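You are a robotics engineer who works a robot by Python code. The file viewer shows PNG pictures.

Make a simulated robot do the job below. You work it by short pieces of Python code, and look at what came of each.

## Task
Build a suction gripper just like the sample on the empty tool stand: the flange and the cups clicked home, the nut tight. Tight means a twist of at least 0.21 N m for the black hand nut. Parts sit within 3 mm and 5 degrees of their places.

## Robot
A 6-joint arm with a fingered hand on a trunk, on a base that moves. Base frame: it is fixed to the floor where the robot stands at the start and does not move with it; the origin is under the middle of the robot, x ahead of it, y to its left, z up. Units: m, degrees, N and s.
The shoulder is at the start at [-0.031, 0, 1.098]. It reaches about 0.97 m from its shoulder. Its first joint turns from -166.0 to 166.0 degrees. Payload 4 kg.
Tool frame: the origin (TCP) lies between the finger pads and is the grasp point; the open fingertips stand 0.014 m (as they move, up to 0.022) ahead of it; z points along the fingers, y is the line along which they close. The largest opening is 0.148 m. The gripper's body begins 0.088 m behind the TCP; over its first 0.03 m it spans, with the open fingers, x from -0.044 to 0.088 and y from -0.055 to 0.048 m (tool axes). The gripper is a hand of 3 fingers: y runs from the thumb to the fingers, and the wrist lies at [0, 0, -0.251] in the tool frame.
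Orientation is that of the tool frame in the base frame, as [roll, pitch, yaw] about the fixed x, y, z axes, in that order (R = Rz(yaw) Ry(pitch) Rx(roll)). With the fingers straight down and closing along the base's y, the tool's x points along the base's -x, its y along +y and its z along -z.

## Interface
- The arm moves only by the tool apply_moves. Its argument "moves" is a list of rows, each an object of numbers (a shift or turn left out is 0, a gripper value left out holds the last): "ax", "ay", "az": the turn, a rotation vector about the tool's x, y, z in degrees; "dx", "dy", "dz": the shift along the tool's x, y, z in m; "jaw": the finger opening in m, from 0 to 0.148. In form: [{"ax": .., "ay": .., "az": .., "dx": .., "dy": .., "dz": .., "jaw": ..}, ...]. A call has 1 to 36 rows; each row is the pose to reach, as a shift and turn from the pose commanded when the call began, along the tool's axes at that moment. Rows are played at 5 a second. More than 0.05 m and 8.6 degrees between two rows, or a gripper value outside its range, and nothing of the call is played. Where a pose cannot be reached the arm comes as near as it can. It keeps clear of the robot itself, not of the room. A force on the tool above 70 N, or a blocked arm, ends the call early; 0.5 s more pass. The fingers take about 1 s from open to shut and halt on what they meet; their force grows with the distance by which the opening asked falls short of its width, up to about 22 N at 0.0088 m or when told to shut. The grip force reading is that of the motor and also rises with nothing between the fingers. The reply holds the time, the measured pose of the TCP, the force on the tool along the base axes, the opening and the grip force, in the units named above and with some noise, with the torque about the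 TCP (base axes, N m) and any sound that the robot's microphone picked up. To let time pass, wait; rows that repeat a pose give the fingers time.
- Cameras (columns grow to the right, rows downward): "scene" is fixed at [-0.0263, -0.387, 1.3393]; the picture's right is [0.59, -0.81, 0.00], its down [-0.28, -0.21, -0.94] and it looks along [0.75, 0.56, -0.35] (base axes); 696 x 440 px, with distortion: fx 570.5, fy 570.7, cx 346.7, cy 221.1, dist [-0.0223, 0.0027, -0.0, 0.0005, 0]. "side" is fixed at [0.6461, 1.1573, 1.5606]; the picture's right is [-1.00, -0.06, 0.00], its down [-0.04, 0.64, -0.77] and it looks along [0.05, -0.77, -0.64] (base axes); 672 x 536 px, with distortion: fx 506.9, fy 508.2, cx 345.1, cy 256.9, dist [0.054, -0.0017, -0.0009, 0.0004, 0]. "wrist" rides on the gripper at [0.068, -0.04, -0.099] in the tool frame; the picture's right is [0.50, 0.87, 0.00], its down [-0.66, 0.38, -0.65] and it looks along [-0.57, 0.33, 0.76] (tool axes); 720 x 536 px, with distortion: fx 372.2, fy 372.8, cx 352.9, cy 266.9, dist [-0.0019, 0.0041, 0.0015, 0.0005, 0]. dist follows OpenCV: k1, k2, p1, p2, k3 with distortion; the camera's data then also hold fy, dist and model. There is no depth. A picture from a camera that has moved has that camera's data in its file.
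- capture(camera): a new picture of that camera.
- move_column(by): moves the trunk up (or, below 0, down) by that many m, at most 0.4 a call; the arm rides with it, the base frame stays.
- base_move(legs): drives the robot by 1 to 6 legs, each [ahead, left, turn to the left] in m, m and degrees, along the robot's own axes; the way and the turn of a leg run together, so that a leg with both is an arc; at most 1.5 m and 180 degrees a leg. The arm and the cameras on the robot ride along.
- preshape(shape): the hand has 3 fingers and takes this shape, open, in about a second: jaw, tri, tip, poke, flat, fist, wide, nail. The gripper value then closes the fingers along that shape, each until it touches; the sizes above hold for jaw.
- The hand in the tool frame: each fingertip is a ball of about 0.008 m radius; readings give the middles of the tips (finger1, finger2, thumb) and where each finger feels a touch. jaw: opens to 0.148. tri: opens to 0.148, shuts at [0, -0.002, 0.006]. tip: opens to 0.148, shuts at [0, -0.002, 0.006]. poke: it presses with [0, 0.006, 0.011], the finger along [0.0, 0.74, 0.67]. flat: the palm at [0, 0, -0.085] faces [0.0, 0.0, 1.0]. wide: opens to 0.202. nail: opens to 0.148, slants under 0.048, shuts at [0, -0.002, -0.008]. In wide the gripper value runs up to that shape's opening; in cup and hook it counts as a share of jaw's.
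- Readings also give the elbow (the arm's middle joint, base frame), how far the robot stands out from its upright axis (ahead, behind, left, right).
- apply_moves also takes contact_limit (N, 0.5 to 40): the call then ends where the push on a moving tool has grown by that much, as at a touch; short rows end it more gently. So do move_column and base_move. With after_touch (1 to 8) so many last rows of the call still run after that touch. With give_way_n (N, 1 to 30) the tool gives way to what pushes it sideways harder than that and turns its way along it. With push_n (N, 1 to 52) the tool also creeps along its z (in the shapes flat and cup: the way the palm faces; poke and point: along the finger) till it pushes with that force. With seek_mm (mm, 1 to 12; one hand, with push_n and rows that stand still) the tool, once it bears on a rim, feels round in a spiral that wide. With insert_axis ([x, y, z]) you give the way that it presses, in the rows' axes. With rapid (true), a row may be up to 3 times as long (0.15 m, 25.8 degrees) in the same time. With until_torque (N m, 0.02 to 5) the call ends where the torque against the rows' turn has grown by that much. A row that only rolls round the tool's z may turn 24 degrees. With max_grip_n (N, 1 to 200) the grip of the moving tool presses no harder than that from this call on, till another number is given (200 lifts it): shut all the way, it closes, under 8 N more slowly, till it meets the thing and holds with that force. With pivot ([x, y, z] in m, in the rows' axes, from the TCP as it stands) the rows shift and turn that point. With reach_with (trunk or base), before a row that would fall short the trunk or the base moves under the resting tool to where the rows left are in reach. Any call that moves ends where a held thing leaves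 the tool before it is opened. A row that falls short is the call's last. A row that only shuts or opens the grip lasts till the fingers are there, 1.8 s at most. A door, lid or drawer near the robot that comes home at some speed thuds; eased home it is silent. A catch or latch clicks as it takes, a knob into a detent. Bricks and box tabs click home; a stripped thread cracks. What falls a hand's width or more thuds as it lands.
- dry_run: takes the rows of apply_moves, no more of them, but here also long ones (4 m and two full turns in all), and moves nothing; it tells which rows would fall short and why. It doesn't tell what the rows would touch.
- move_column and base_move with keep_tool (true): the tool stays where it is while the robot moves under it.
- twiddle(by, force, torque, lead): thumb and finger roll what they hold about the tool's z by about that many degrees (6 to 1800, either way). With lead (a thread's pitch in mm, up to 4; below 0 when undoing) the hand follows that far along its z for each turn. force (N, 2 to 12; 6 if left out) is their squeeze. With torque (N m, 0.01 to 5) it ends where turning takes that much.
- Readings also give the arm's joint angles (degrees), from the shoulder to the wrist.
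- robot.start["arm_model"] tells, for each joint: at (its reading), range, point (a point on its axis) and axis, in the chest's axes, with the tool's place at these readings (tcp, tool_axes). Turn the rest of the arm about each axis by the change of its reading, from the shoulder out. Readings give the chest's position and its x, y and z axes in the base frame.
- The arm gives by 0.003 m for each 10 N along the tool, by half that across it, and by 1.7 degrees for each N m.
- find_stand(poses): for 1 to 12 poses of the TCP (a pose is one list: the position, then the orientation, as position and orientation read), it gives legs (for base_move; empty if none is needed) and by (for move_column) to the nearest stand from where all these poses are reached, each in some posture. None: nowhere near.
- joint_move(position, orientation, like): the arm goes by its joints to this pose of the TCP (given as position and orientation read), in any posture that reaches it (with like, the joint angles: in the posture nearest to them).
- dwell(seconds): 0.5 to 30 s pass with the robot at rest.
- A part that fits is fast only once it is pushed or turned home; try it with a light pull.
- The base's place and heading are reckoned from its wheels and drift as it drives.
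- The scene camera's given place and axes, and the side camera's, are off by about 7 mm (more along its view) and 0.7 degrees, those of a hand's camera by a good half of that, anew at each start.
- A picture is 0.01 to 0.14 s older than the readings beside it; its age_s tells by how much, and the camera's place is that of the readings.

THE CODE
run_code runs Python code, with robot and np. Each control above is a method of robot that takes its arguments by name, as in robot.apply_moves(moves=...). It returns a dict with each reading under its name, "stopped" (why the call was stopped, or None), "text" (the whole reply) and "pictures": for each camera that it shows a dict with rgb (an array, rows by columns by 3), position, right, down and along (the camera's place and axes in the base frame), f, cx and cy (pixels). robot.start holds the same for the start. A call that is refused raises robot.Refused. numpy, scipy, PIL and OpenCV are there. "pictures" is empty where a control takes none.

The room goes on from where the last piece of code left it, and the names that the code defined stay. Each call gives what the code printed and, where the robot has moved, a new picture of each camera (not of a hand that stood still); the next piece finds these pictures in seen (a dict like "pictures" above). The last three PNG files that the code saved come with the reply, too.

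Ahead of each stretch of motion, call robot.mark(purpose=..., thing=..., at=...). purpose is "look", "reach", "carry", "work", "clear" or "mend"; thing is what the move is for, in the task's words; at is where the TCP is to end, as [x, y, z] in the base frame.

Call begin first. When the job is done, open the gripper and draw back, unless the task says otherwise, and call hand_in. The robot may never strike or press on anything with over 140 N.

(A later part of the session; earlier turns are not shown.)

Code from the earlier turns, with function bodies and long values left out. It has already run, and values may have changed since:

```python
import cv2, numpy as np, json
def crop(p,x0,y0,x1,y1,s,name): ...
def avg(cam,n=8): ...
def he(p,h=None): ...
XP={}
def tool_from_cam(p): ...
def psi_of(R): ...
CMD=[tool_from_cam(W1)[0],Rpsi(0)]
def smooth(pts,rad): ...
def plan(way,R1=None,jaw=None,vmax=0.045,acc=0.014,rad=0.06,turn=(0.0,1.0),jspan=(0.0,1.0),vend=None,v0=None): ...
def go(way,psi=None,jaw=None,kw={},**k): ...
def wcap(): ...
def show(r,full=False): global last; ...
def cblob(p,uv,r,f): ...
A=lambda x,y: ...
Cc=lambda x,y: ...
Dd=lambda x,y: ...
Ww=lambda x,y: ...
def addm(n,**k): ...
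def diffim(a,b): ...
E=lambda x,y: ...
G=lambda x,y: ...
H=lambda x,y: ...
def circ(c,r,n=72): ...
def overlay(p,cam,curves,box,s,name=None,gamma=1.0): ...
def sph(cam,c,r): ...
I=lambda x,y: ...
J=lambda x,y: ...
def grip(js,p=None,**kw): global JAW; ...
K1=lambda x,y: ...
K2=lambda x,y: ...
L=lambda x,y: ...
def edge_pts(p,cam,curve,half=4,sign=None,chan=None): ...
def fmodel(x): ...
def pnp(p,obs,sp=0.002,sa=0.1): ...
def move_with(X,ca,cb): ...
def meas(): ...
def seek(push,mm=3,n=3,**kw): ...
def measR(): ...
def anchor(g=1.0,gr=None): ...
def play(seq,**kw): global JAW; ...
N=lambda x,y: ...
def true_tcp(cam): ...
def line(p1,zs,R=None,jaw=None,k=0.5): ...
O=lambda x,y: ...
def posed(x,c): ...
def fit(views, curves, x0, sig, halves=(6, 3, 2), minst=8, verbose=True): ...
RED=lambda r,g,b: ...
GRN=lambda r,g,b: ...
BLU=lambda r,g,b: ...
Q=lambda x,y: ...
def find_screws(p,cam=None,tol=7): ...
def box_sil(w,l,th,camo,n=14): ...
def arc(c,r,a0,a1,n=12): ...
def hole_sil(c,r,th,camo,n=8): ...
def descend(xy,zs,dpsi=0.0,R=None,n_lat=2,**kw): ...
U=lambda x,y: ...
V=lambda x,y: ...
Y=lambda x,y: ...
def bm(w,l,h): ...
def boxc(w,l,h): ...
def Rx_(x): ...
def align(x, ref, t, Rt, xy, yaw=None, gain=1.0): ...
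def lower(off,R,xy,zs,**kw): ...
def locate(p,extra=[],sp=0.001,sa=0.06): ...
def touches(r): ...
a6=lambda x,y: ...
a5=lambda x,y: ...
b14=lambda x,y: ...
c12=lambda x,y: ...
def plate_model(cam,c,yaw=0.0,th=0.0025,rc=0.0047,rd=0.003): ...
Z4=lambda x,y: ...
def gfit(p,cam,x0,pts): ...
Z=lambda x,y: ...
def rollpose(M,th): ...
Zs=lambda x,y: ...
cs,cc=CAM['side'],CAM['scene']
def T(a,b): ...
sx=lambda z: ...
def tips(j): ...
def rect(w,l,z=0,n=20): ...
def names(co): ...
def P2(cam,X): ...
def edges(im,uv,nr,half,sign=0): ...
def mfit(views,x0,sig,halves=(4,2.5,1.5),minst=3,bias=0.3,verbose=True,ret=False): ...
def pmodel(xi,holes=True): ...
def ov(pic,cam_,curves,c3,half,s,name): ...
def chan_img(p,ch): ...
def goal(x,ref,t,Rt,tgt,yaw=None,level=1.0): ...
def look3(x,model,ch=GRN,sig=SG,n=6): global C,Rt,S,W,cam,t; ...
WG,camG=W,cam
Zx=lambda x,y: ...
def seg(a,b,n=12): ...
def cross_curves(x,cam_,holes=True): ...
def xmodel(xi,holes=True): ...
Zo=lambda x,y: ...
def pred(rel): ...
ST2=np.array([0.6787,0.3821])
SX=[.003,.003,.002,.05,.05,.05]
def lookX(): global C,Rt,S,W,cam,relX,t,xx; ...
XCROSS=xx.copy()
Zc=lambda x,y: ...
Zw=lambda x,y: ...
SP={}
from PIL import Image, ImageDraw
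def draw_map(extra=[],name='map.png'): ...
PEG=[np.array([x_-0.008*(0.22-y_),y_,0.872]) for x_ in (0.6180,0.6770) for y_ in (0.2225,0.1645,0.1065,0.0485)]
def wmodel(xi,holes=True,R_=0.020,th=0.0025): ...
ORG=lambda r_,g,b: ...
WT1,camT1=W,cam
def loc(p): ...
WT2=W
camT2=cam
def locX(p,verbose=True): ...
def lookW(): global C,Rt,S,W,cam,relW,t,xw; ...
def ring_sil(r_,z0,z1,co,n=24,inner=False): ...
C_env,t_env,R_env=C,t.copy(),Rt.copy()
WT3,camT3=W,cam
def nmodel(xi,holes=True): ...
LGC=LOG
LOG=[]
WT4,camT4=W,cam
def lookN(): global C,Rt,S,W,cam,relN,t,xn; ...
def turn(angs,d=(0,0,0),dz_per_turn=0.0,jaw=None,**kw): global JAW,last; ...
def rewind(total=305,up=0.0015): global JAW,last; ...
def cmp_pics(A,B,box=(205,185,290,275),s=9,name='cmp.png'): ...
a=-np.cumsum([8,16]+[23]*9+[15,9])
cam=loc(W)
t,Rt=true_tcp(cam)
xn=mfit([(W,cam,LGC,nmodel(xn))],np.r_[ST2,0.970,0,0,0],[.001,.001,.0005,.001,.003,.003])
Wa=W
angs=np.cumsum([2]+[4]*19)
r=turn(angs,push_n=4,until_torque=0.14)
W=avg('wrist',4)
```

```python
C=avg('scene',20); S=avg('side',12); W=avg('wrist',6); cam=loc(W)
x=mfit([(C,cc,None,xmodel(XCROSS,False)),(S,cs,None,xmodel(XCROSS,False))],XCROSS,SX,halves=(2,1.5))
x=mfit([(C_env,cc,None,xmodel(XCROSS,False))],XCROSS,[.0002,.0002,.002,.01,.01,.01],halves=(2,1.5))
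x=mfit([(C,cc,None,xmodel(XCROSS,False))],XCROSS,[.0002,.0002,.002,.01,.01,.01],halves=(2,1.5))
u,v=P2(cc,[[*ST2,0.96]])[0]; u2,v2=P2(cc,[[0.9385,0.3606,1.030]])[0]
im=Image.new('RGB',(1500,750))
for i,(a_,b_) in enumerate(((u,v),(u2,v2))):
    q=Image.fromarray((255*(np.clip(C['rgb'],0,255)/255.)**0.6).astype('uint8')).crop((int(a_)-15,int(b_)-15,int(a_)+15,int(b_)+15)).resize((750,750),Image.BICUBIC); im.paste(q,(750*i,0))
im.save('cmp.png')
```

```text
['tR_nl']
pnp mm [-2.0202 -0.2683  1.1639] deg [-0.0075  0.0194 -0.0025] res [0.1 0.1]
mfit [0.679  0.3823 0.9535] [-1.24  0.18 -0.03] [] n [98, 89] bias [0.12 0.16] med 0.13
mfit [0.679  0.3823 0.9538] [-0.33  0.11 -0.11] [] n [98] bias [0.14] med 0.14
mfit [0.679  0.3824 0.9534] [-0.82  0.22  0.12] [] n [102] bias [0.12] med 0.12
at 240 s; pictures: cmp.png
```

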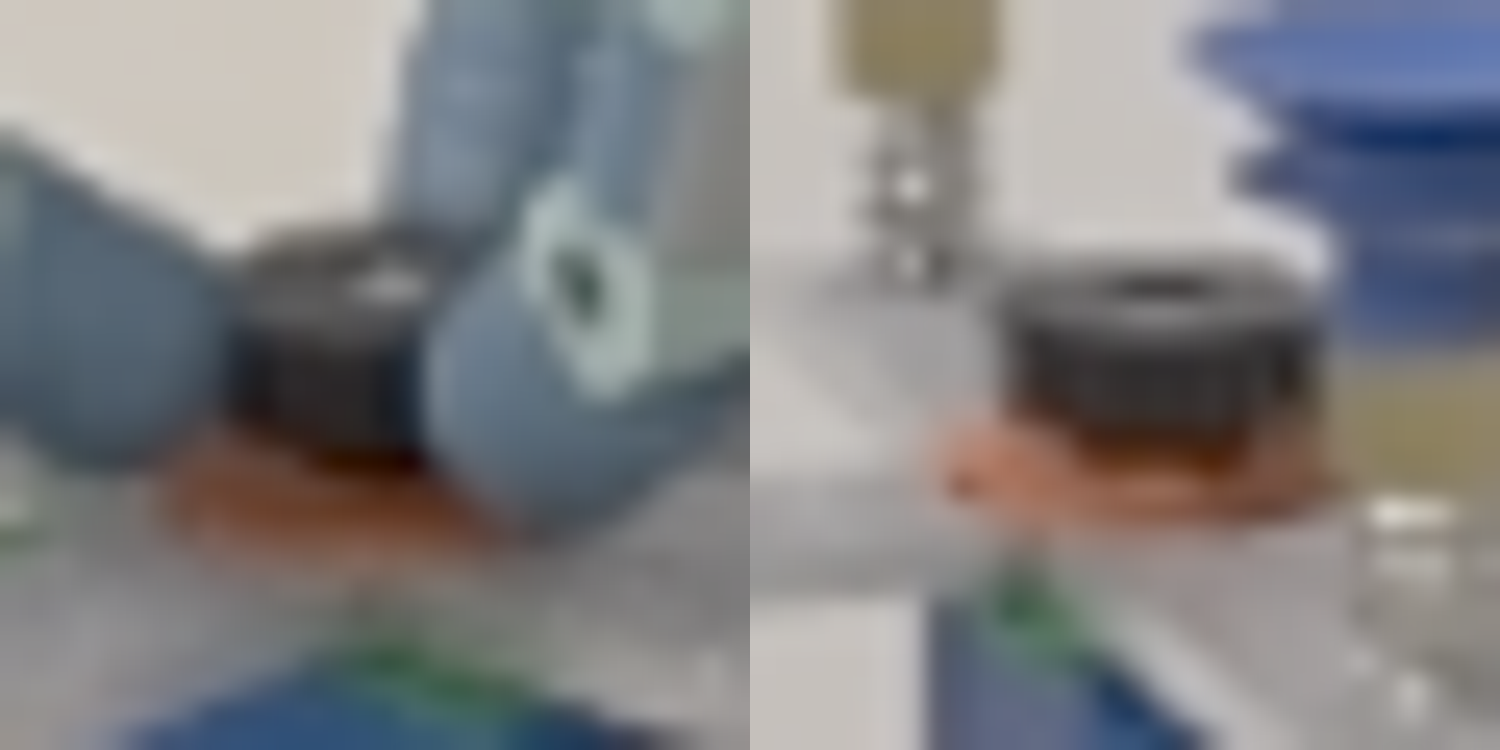

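```python
q=robot.capture(camera='wrist'); print([k for k in q.keys()]); print(q['text'][:400])
M=[]
for i in range(12):
    q=robot.capture(camera='side')
    if 'moment' in q: M.append(q['moment'])
print(np.array(M))
```

```text
['stopped', 'text', 'taken', 'pictures']
taken
[]
at 240 s; pictures: none, as the robot has not moved
```

```python
t,Rt=true_tcp(cam); CMD[0]=t.copy(); CMD[1]=Rt.copy(); print(t)
robot.mark(purpose='work',thing='black hand nut',at=[ST2[0],ST2[1],0.972])
r=robot.apply_moves(moves=[dict(jaw=0.034),dict(jaw=0.034,dz=-0.003),dict(jaw=0.034,dz=-0.007)],max_grip_n=200); last=r; JAW=0.034; show(r)
if not r.get('touch'):
    a=-np.cumsum([8,16]+[23]*9+[15,9]); 
    r=turn(a,jaw=0.034)
W=avg('wrist',4); cam=loc(W); t,Rt=true_tcp(cam); print(t,psi_of(Rt))
xn=mfit([(W,cam,LGC,nmodel(xn))],np.r_[ST2,0.9693,0,0,0],[.001,.001,.0005,.001,.003,.003]); print((t-xn[:3])*1000)
crop(W,290,140,430,270,7,'o.png')
C=avg('scene',20); ov(C,cc,[],[*ST2,0.96],18,24,'c.png')
```

```text
[0.6782 0.3815 0.9706]
clock=242.4 position=[0.6805, 0.3827, 0.9763] orientation=[180.0, 0.1, -68.9] force=[-1.1, 0.5, 1.0] moment=[-0.02, -0.02, -0.01] gripper_width=0.033 finger_force=0.0 fingertips=[[0.0181, 0.0114, 0.0036], [-0.018, 0.0105, 0.0043], [-0.0002, -0.0214, 0.0041]] 
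   > touch: [-, [-0.0122, 0.0071, 0.007], -]
   cam-tcp [0.6803 0.3807 0.9766] psi 111.06 zaxis [-0.0021  0.0001 -1.    ] cmd [0.6782 0.3815 0.9706] 111.09
['tR_nl']
pnp mm [-1.3023  0.6671  0.3491] deg [ 0.0055  0.0139 -0.0096] res [0.  0.1]
[0.679  0.3814 0.977 ] 111.05448566680472
mfit [0.6791 0.3826 0.9692] [-0.   -0.01 -0.  ] [] n [45] bias [-0.26] med 0.23
[-0.1775 -1.2066  7.7665]
at 242 s; pictures: scene, wrist, side, o.png, c.png
```

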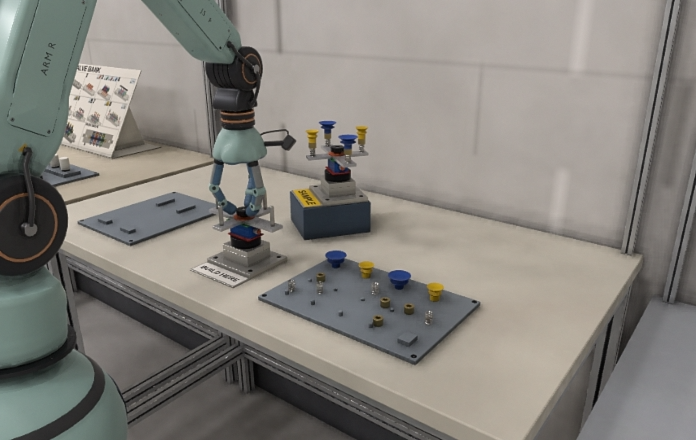

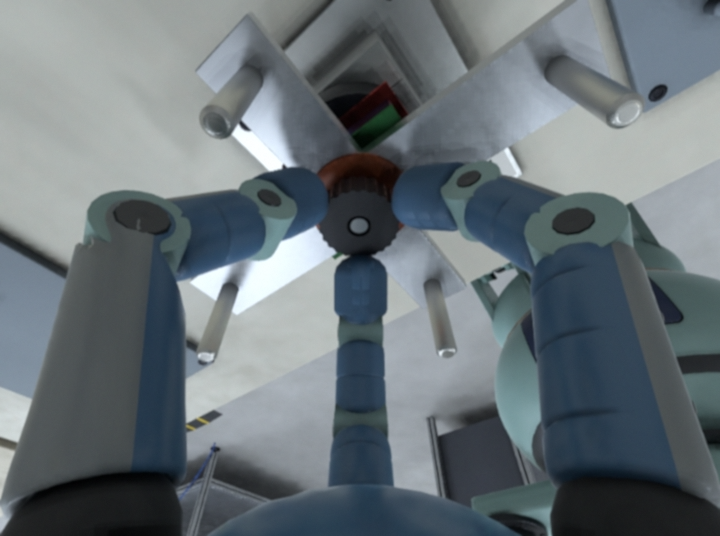

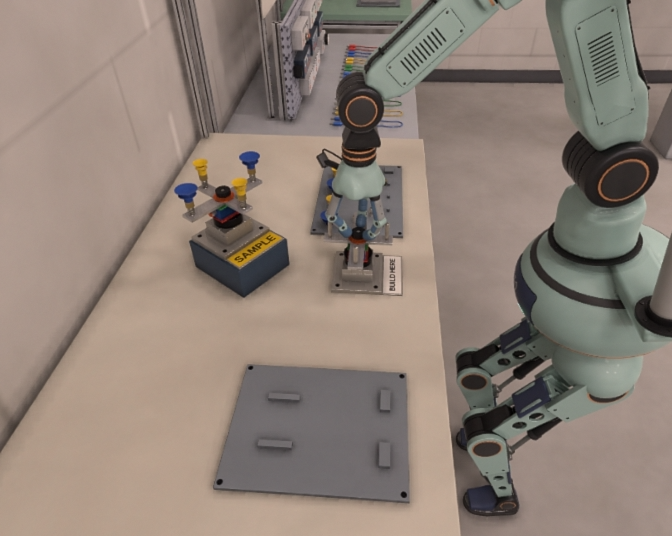

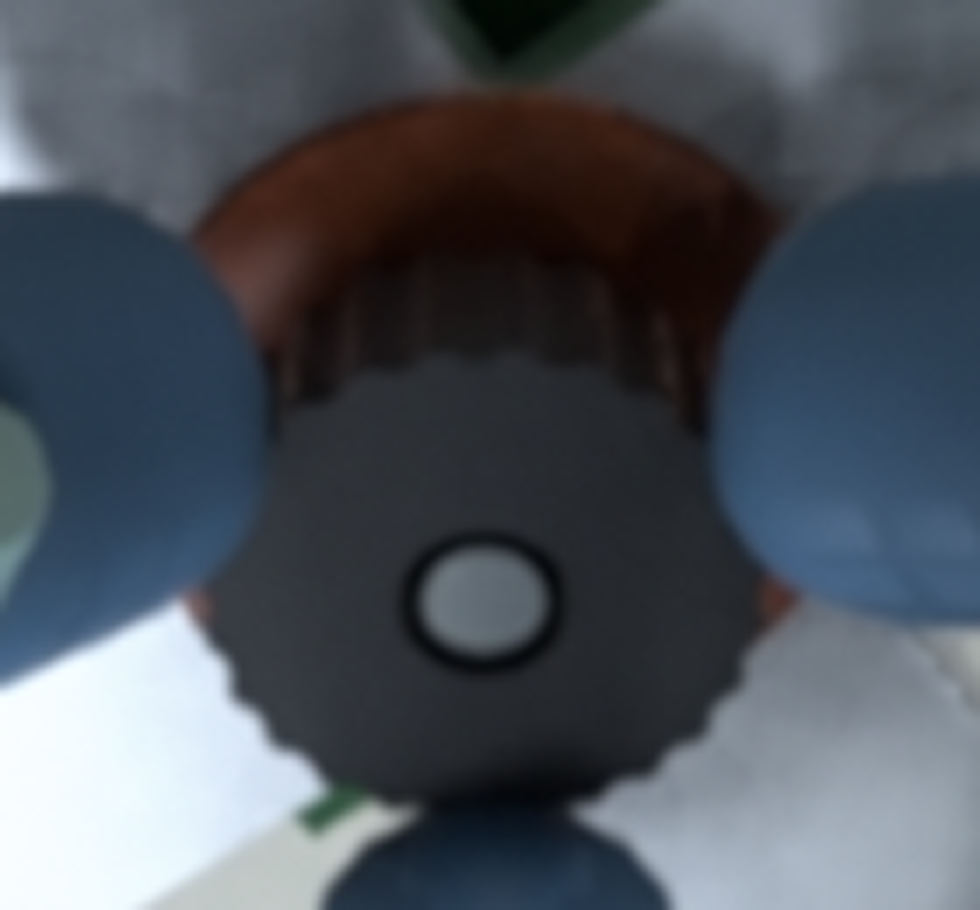

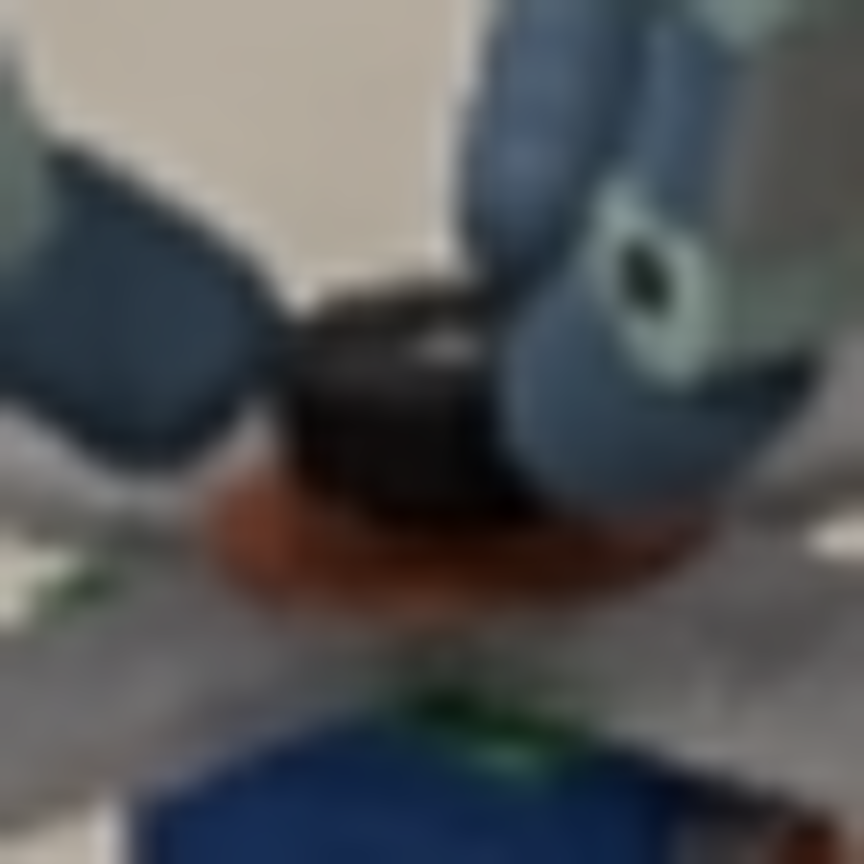

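```python
W=avg('wrist',4); C=avg('scene',6); S=avg('side',6)
Image.fromarray(W['rgb']).save('w.png')
ov(C,cc,[],np.array([0.679,0.382,0.96]),70,7,'c.png'); ov(S,cs,[],np.array([0.679,0.382,0.96]),70,7,'s.png')
```

```text
at 242 s; pictures: w.png, c.png, s.png
```

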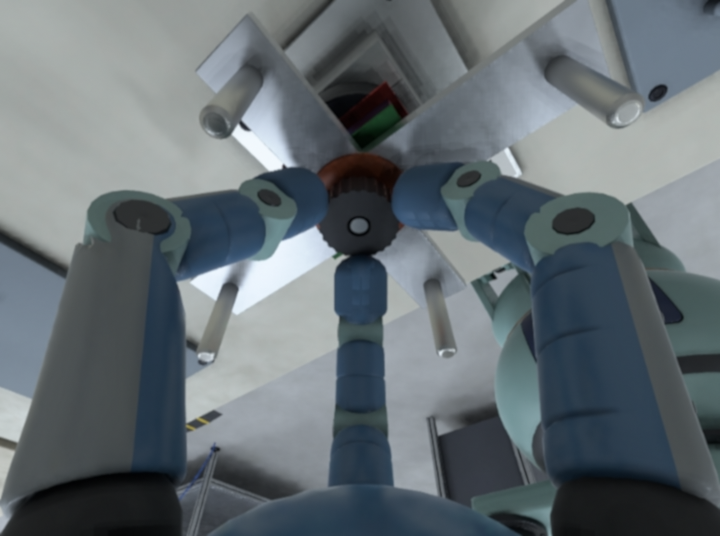

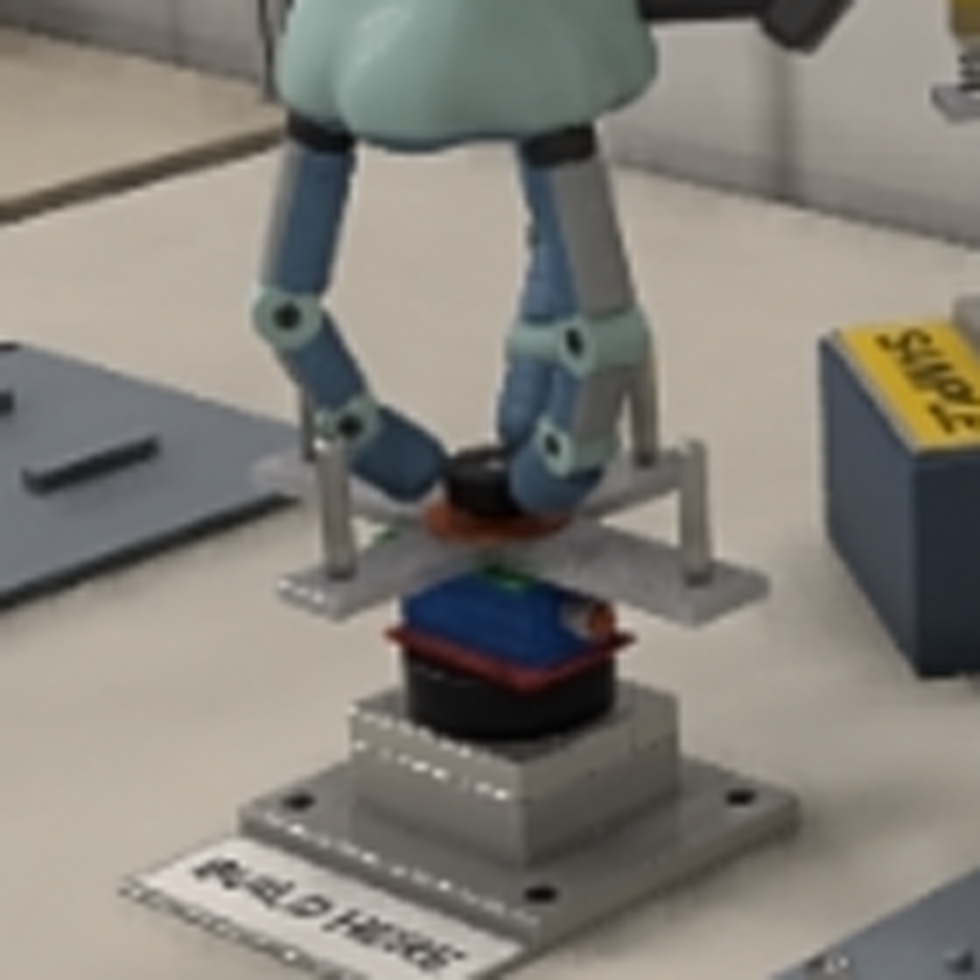

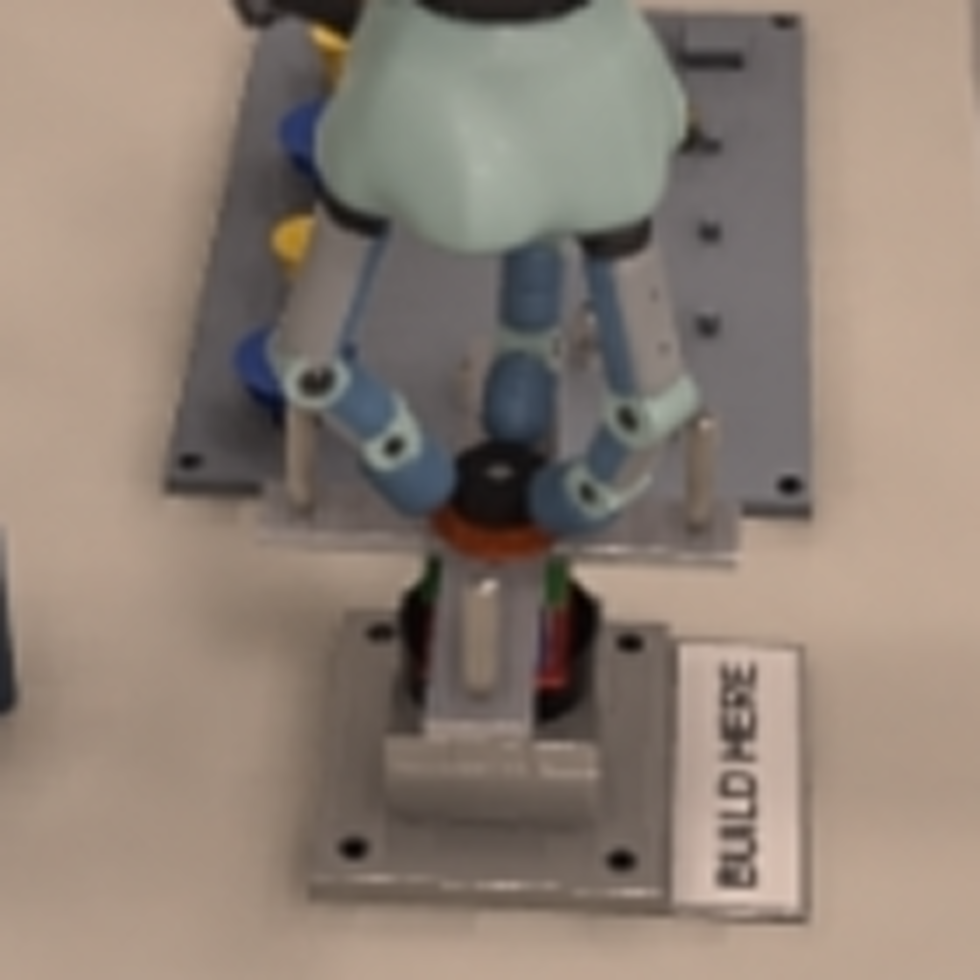

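```python
print(tool_from_cam(W)[0], psi_of(tool_from_cam(W)[1]))
print(XCROSS, np.degrees(XCROSS[3:]))
c0=loc(W); t0,R0_=true_tcp(c0); print('loc',t0,psi_of(R0_))
x=mfit([(W,c0,None,xmodel(XCROSS,False)),(C,cc,None,xmodel(XCROSS,False)),(S,cs,None,xmodel(XCROSS,False))],XCROSS,[.0015,.0015,.001,.03,.01,.01],halves=(4,2,1.5))
overlay(W,c0,xmodel(x,False)(x,c0),(160,0,660,380),2,'o.png')
for r_ in LOG[-6:]: print(r_[0],r_[1].round(4),r_[3].round(4))
```

```text
[0.6803 0.3807 0.9766] 111.06407136933531
[ 0.679   0.3823  0.9536 -0.0039  0.0013  0.0027] [-0.2234  0.0761  0.1573]
['tR_nl']
pnp mm [-1.3013  0.6663  0.3491] deg [ 0.0055  0.0139 -0.0096] res [0.  0.1]
loc [0.679  0.3814 0.977 ] 111.05449127791721
mfit [0.679  0.3826 0.9534] [-1.24  0.12  0.13] [] n [85, 98, 92] bias [0.16 0.13 0.19] med 0.13
[0.6799 0.3842 0.9745] [0.6802 0.382  0.9735] [0.679  0.382  0.9716]
[0.6794 0.3839 0.9734] [0.6798 0.3832 0.9736] [0.6798 0.3832 0.9736]
[0.6785 0.3814 0.9713] [0.6793 0.3819 0.9717] [0.6796 0.3816 0.9727]
[0.6793 0.3831 0.9717] [0.6789 0.3824 0.9717] [0.6789 0.3824 0.9717]
[0.6798 0.383  0.9714] [0.6803 0.3818 0.9694] [0.6803 0.3818 0.9694]
[0.6805 0.3827 0.9763] [0.6803 0.3807 0.9766] [0.6782 0.3815 0.9706]
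at 242 s; pictures: o.png
```

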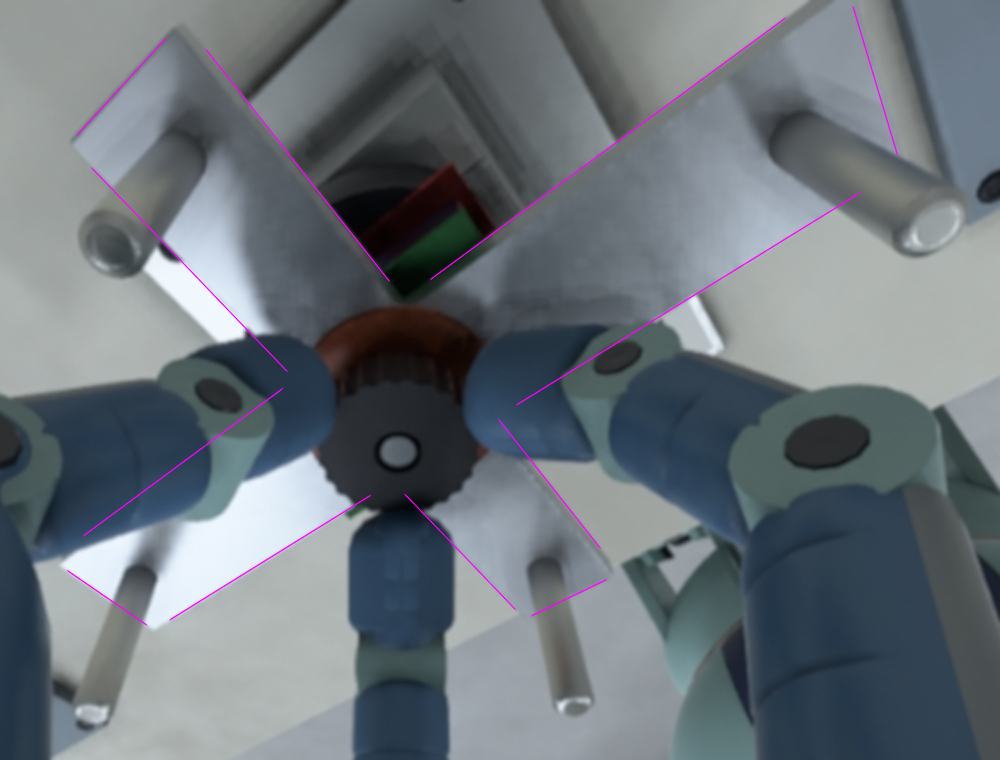

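```python
XCROSS=x.copy(); XCROSS[:3]=[0.679,0.3824,0.9535]
CMD[0]=t0.copy(); CMD[1]=R0_.copy()
robot.mark(purpose='reach',thing='black hand nut',at=[0.679,0.3823,0.980])
r=turn(-np.cumsum([0,8,16]+[23]*8+[15,9]),d=(0,0.001,0.0035),jaw=0.034,max_grip_n=200)
W=avg('wrist',3); c0=loc(W); t0,R0_=true_tcp(c0); print('loc',t0,psi_of(R0_))
```

```text
clock=245.3 position=[0.6802, 0.3815, 0.9797] orientation=[-179.9, 0.0, 163.4] force=[0.3, -0.4, 0.5] moment=[-0.01, 0.0, 0.04] gripper_width=0.0343 finger_force=0.1 fingertips=[[0.0205, 0.0119, 0.0068], [-0.0209, 0.0115, 0.0054], [-0.0001, -0.0249, 0.0066]] 
   cam-tcp [0.6789 0.3832 0.979 ] psi -16.68 zaxis [-0.0012 -0.0039 -1.    ] cmd [0.6789 0.3832 0.979 ] -16.68
   j7 -65.3
['st_nl', 'st_nr', 'sa_nr']
pnp mm [-0.1008  0.1361 -0.1163] deg [ 0.0117  0.001  -0.0495] res [-0.   0.2  0.2 -0.2 -0.2 -0. ]
loc [0.6788 0.3833 0.9789] -16.725133959702383
at 245 s; pictures: scene, wrist, side
```

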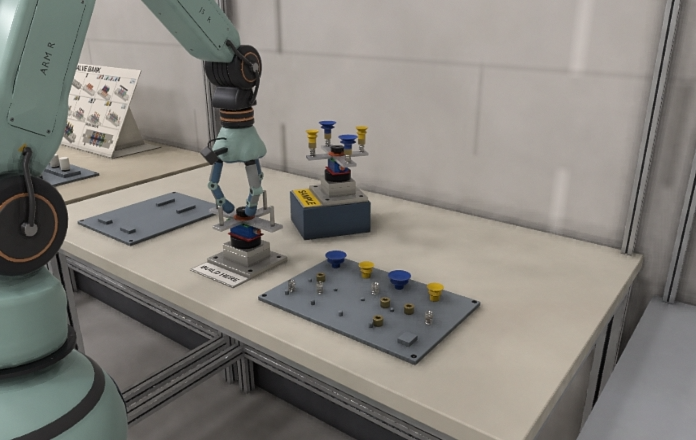

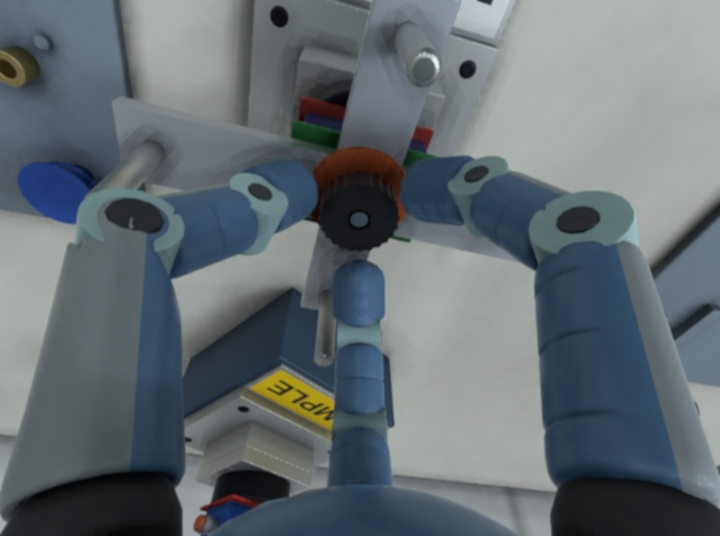

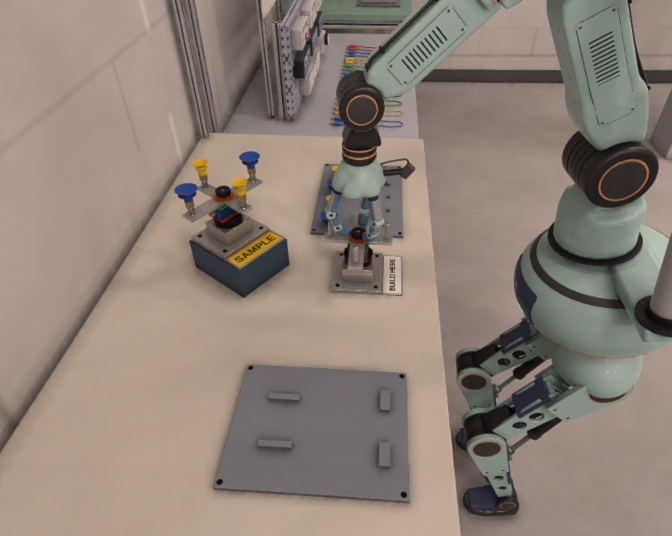

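```python
CMD[0]=t0.copy(); CMD[1]=R0_.copy()
robot.mark(purpose='reach',thing='black hand nut',at=[0.6789,0.3823,0.9717])
p0=CMD[0].copy(); pg=np.array([0.6789,0.3823,0.9717])
r=play([(p0+(pg-p0)*0.6,CMD[1],None),(pg,CMD[1],0.030),(pg,CMD[1],0.0)],max_grip_n=20)
Wa=avg('wrist',4); ca=loc(Wa); print(true_tcp(ca)[0])
crop(Wa,290,150,430,290,6,'a.png')
```

```text
clock=246.8 position=[0.6794, 0.3812, 0.9711] orientation=[-179.9, -0.1, 163.2] force=[-0.1, -0.4, -0.3] moment=[0.01, 0.02, 0.03] gripper_width=0.0283 finger_force=14.0 fingertips=[[0.0177, 0.0101, 0.005], [-0.0165, 0.0088, 0.0034], [-0.0005, -0.0177, 0.003]] 
   > touch: [[0.0136, 0.0084, 0.0047], [-0.0121, 0.008, 0.004], [0.0011, -0.0125, 0.0038]]
   cam-tcp [0.678  0.3819 0.9713] psi -16.91 zaxis [-0.0021 -0.002  -1.    ] cmd [0.6789 0.3823 0.9717] -16.73
['st_nl', 'st_nr', 'sa_nr']
pnp mm [ 0.6844 -0.0785  0.2256] deg [-0.0065 -0.018   0.0045] res [-0.2  0.1  0.1 -0.1  0.1  0.1]
[0.6788 0.3818 0.9716]
at 247 s; pictures: scene, wrist, side, a.png
```

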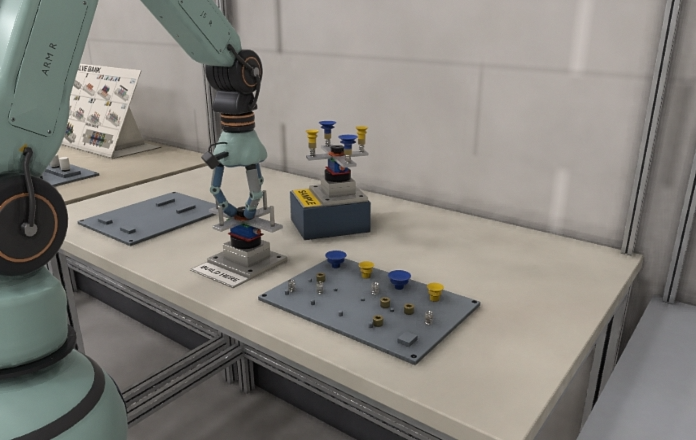

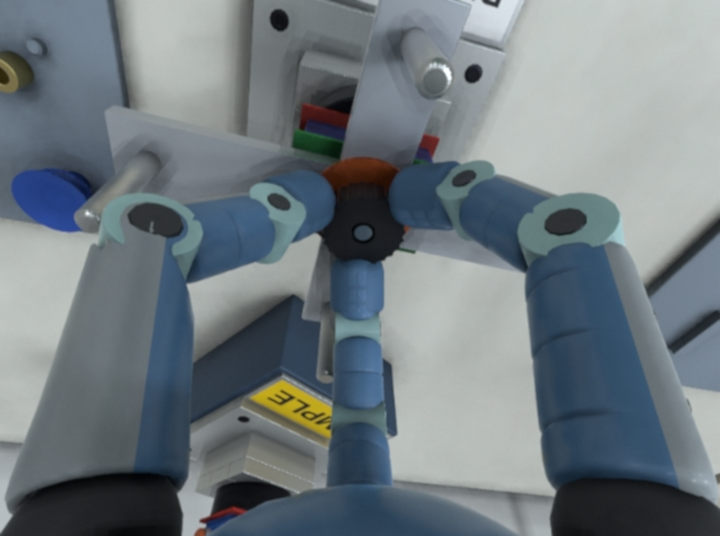

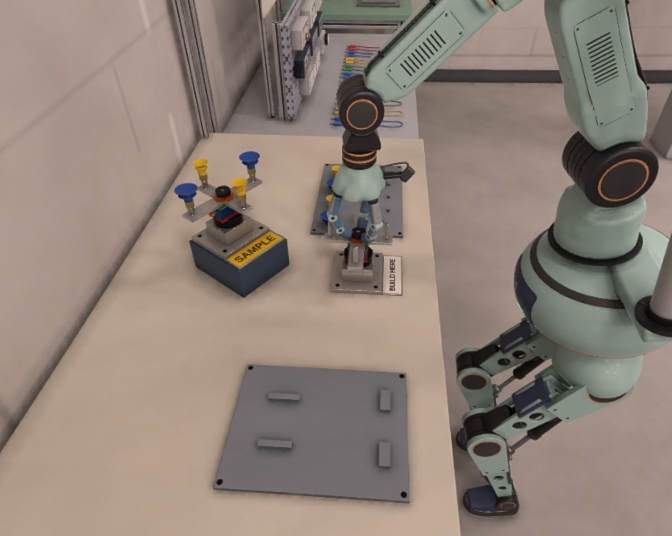

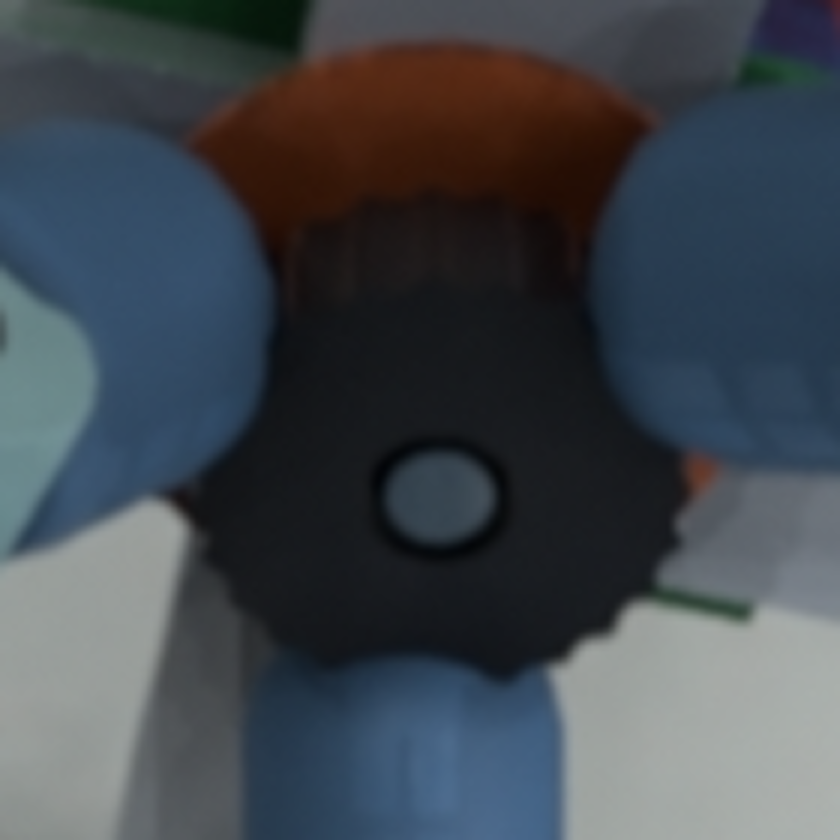

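```python
robot.mark(purpose='work',thing='black hand nut',at=[0.6789,0.3823,0.971])
r=turn(np.cumsum([3]+[5]*12).tolist()+[63,63],push_n=4,until_torque=0.25)
print(r['text'])
Wb=avg('wrist',4); cb=loc(Wb); print(true_tcp(cb)[0])
crop(Wb,290,150,430,290,6,'b.png')
```

```text
clock=251.3 position=[0.6783, 0.383, 0.971] orientation=[-180.0, 0.3, 100.7] force=[-2.3, 2.7, 4.6] moment=[-0.02, 0.02, 0.26] gripper_width=0.0285 finger_force=20.0 fingertips=[[0.0175, 0.0101, 0.0044], [-0.0154, 0.0101, 0.0045], [-0.0005, -0.0177, 0.003]] 
   > mean force: [-1.39, 2.14, 3.75]
   > touch: [[0.0125, 0.0075, 0.004], [-0.0108, 0.0073, 0.0045], [0.0002, -0.0126, 0.0036]]
   cam-tcp [0.6783 0.3819 0.9692] psi -79.42 zaxis [-0.0025 -0.0044 -1.    ] cmd [0.6783 0.3819 0.9692] -79.42
   j7 -2.5
clock: 251.3
position: [0.6783, 0.383, 0.971]
orientation: [-180.0, 0.3, 100.7]
force: [-2.3, 2.7, 4.6]
mean force: [-1.39, 2.14, 3.75]
moment: [-0.02, 0.02, 0.26]
gripper_width: 0.0285
finger_force: 20.0
shape: jaw
fingertips: [[0.0175, 0.0101, 0.0044], [-0.0154, 0.0101, 0.0045], [-0.0005, -0.0177, 0.003]]
touch: [[0.0125, 0.0075, 0.004], [-0.0108, 0.0073, 0.0045], [0.0002, -0.0126, 0.0036]]
joint angles: [-7.0, 11.8, 0.0, 113.8, -1.8, 45.7, -2.5]
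elbow: [0.4105, 0.3445, 1.4338]
joints allow a turn about the tool's z of: [170.0, -170.0]
trunk travel left (down, up): [-0.25, 0.067]
robot x, y, heading: [0.2729, 0.336, 0.1]
stands out: [0.458, 0.293, 0.335, 0.26]
chest position: [0.2118, 0.3314, 1.1035]
chest axes: [[0.9881, -0.0003, -0.1538], [0.0002, 1.0, -0.0002], [0.1538, 0.0002, 0.9881]]
['tR_nl', 'sa_nl']
pnp mm [ 1.6227 -0.1662  0.3328] deg [-0.0206  0.0051  0.053 ] res [-0.   0.2  0.1 -0.1]
[0.6799 0.3817 0.9696]
at 251 s; pictures: scene, wrist, side, b.png
```

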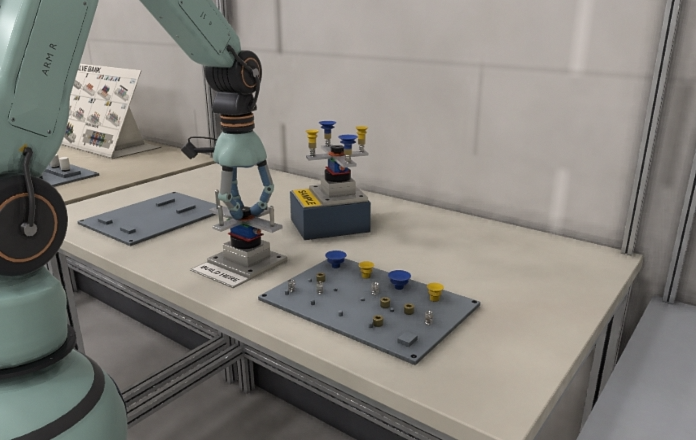

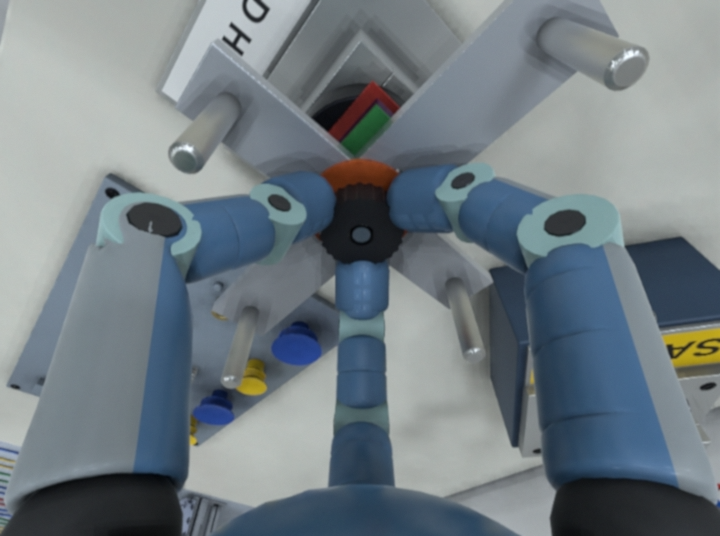

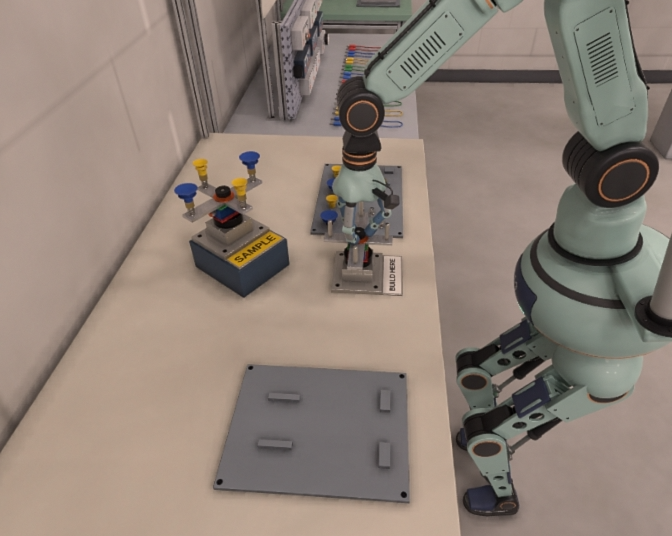

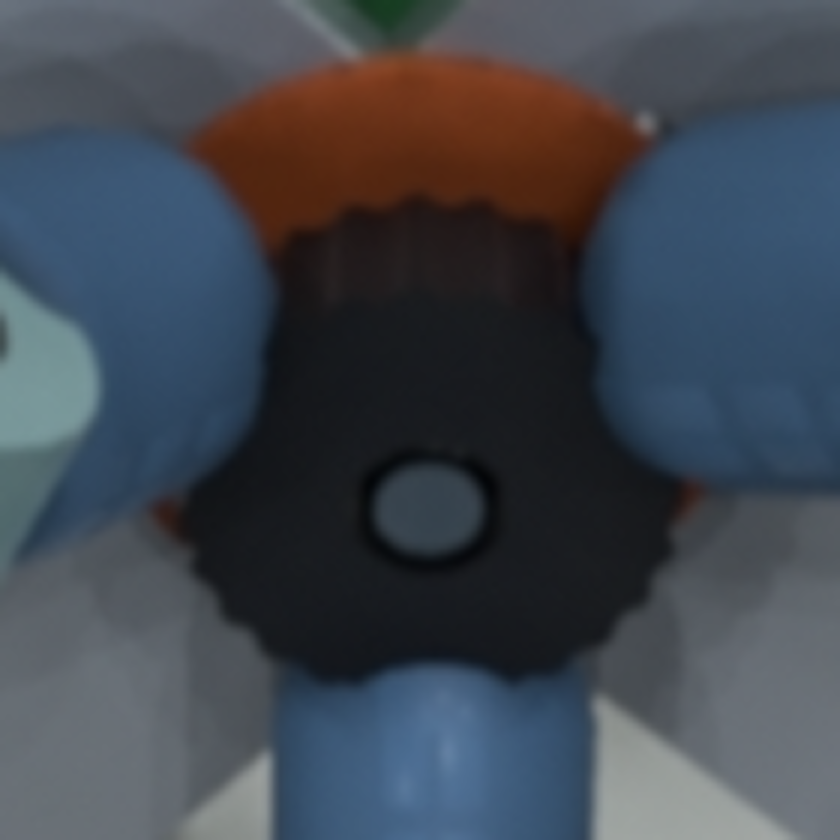

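```python
def ft(n=30):
    rs=[robot.capture(camera='wrist') for i in range(n)]
    F=np.array([q['force'] for q in rs]); M=np.array([q['moment'] for q in rs])
    print('F',F.mean(0).round(2),F.std(0).round(2),'M',M.mean(0).round(3),M.std(0).round(3),'clock',rs[-1]['clock'])
    return F.mean(0),M.mean(0)
try: ft()
except Exception as e: print('ERR',e, robot.capture(camera='wrist').keys())
```

```text
ERR 'force' dict_keys(['stopped', 'text', 'taken', 'pictures'])
at 251 s; pictures: none, as the robot has not moved
```

```python
r=turn([4,8,12,16,18,18,18],push_n=4,until_torque=0.12)
Wc=avg('wrist',4); crop(Wc,290,150,430,290,6,'b.png')
```

```text
clock=253.3 position=[0.6782, 0.383, 0.9707] orientation=[-179.8, 0.3, 82.7] force=[-1.7, 2.0, 4.5] moment=[0.01, 0.02, 0.34] gripper_width=0.0285 finger_force=20.2 fingertips=[[0.0175, 0.0101, 0.0044], [-0.0154, 0.0101, 0.0045], [-0.0005, -0.0177, 0.003]] 
   > mean force: [-1.59, 2.12, 3.61]
   > touch: [[0.0124, 0.0078, 0.0035], [-0.0113, 0.0066, 0.0036], [0.0001, -0.0127, 0.0041]]
   cam-tcp [0.6786 0.3824 0.9688] psi -97.38 zaxis [-0.0041 -0.0036 -1.    ] cmd [0.6786 0.3824 0.9688] -97.38
   j7 15.5
at 253 s; pictures: scene, wrist, side, b.png
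```

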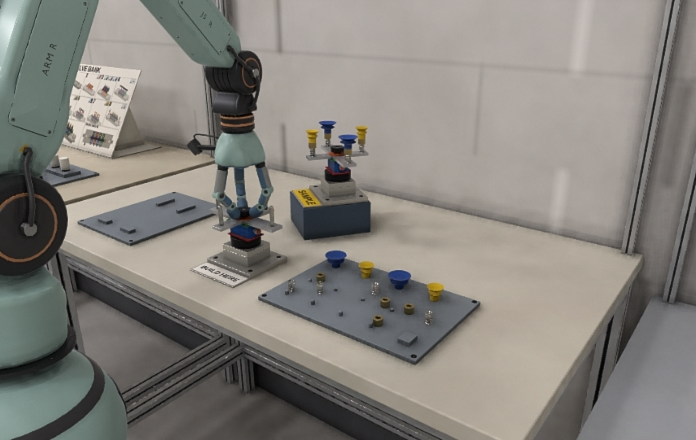

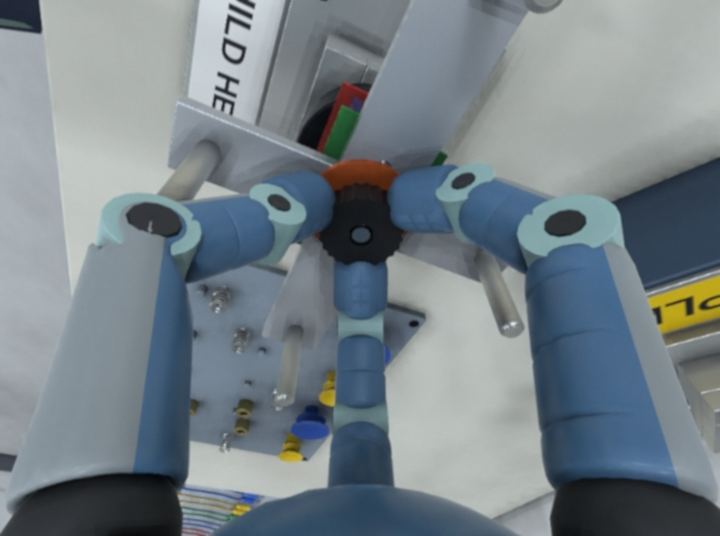

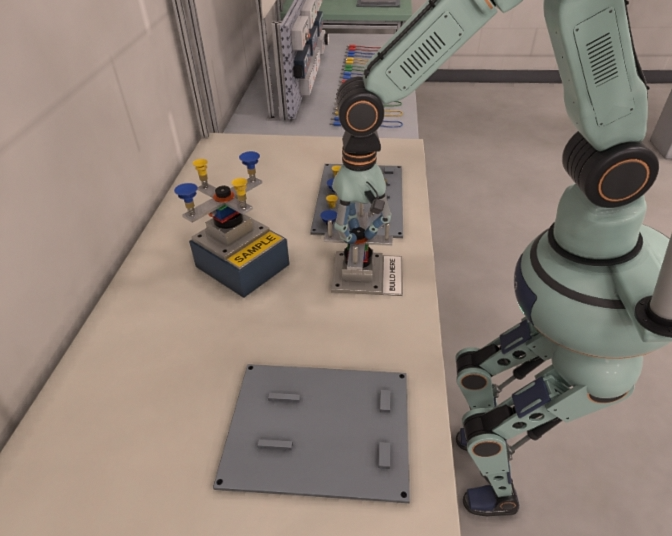

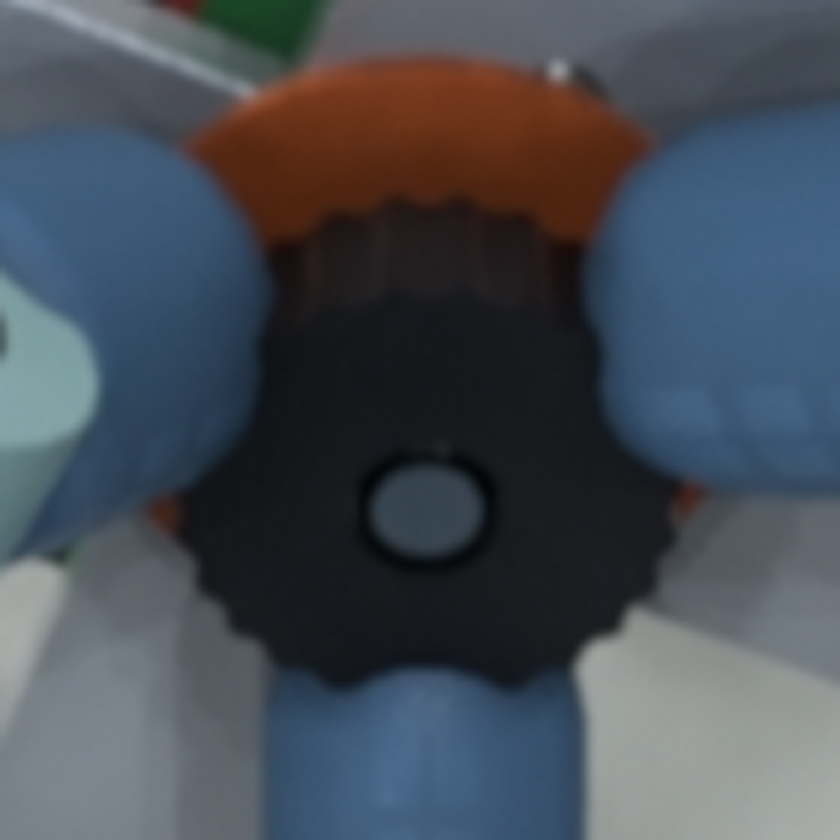

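```python
for n,(p,c) in dict(G=(WG,camG),T1=(WT1,camT1),T2=(WT2,camT2),T3=(WT3,camT3),T4=(WT4,camT4)).items(): print(n,np.round(c['position'],3),np.round(c['along'],2))
print(SP,XP,PEG)
tiles=[]
for p,c in ((WT1,camT1),(WT2,camT2),(WT3,camT3),(WT4,camT4)): tiles.append(p['rgb'])
Image.fromarray(np.vstack([np.hstack(tiles[:2]),np.hstack(tiles[2:])])).save('a.png')
C=avg('scene',10); S=avg('side',10)
crop(C,295,112,380,182,12,'c.png'); crop(S,168,142,272,232,10,'s.png')
```

```text
G [0.675 0.45  1.053] [-0.   -0.66 -0.75]
T1 [0.554 0.017 1.006] [ 0.56 -0.34 -0.75]
T2 [0.552 0.016 0.983] [ 0.57 -0.33 -0.75]
T3 [0.591 0.121 1.005] [ 0.65  0.11 -0.75]
T4 [0.591 0.122 0.985] [ 0.65  0.11 -0.75]
{'s1': array([0.6327, 0.2246, 0.867 ]), 's2': array([0.6557, 0.1814, 0.867 ]), 's3': array([0.7089, 0.1026, 0.867 ]), 's4': array([ 0.6784, -0.0173,  0.867 ])} {'tR_nl': array([0.5907, 0.2498, 0.8678]), 'tR_nr': array([ 0.5884, -0.0444,  0.8677]), 'tR_fr': array([ 0.7822, -0.046 ,  0.8678]), 'st_nl': array([0.6411, 0.4304, 0.8698]), 'st_nr': array([0.6403, 0.3345, 0.8698]), 'st_fr': array([0.7162, 0.3339, 0.8698]), 'tL_nl': array([0.5956, 0.8351, 0.8677]), 'tL_nr': array([0.5938, 0.6413, 0.8678]), 'tL_fr': array([0.8479, 0.639 , 0.8678]), 'tL_fl': array([0.8497, 0.8331, 0.8678]), 'fl_top': array([ 0.677 , -0.1485,  0.9378]), 's_nut': array([0.9386, 0.3607, 1.04  ]), 'washer': array([ 0.6192, -0.0182,  0.8777]), 'nut': array([0.6649, 0.1373, 0.8816]), 'blue': array([0.6165, 0.5527, 0.8852]), 'green': array([0.6214, 0.6928, 0.8769]), 'red': array([0.622 , 0.7831, 0.8771]), 'cross': array([0.7818, 0.7369, 0.8815]), 'st_fl': array([0.717 , 0.4298, 0.8698]), 'tR_fl': array([0.7847, 0.248 , 0.8677]), 'sa_nr': array([0.8801, 0.3429, 0.9399]), 'sa_nl': array([0.9354, 0.421 , 0.9399]), 'cr_h1':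 array([0.7815, 0.7188, 0.8815]), 'cr_h2': array([0.7817, 0.7549, 0.8815]), 'bl_h1': array([0.617 , 0.5347, 0.8852]), 'bl_h2': array([0.6159, 0.5708, 0.8852]), 'b1': array([0.6905, 0.2077, 0.8793]), 'b2': array([0.6826, 0.0658, 0.8793]), 'b3': array([0.688 , 0.0243, 0.8793]), 'b4': array([0.6289, 0.0436, 0.8793]), 'cB1': array([0.752 , 0.2215, 0.8912]), 'cY1': array([0.7517, 0.1514, 0.8912]), 'cB2': array([0.7507, 0.0815, 0.891 ]), 'cY2': array([0.7505, 0.0114, 0.8911]), 'f_stud': array([ 0.7069, -0.1025,  0.9387]), 'f_d1': array([ 0.6968, -0.1176,  0.9211]), 'f_d2': array([ 0.7173, -0.0878,  0.9212]), 'blk_nl': array([0.6495, 0.4158, 0.8986]), 'blk_fr': array([0.7081, 0.3481, 0.8985]), 'blk_fl': array([0.7085, 0.4159, 0.8986]), 'pk_nl': array([0.6676, 0.4008, 0.8987]), 'seam_nl': array([0.6675, 0.4159, 0.8986]), 'seam_fl': array([0.6909, 0.4155, 0.8986]), 'blk_nr': array([0.6489, 0.3488, 0.8985]), 'stud': array([0.6786, 0.382 , 0.9685])} [array([0.618 , 0.2225, 0.872 ]), array([0.6176, 0.1645, 0.872 ]), array([0.6171, 0.1065, 0.872 ]), array([0.6166, 0.0485, 0.872 ]), array([0.677 , 0.2225, 0.872 ]), array([0.6766, 0.1645, 0.872 ]), array([0.6761, 0.1065, 0.872 ]), array([0.6756, 0.0485, 0.872 ])]
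at 253 s; pictures: a.png, c.png, s.png
```

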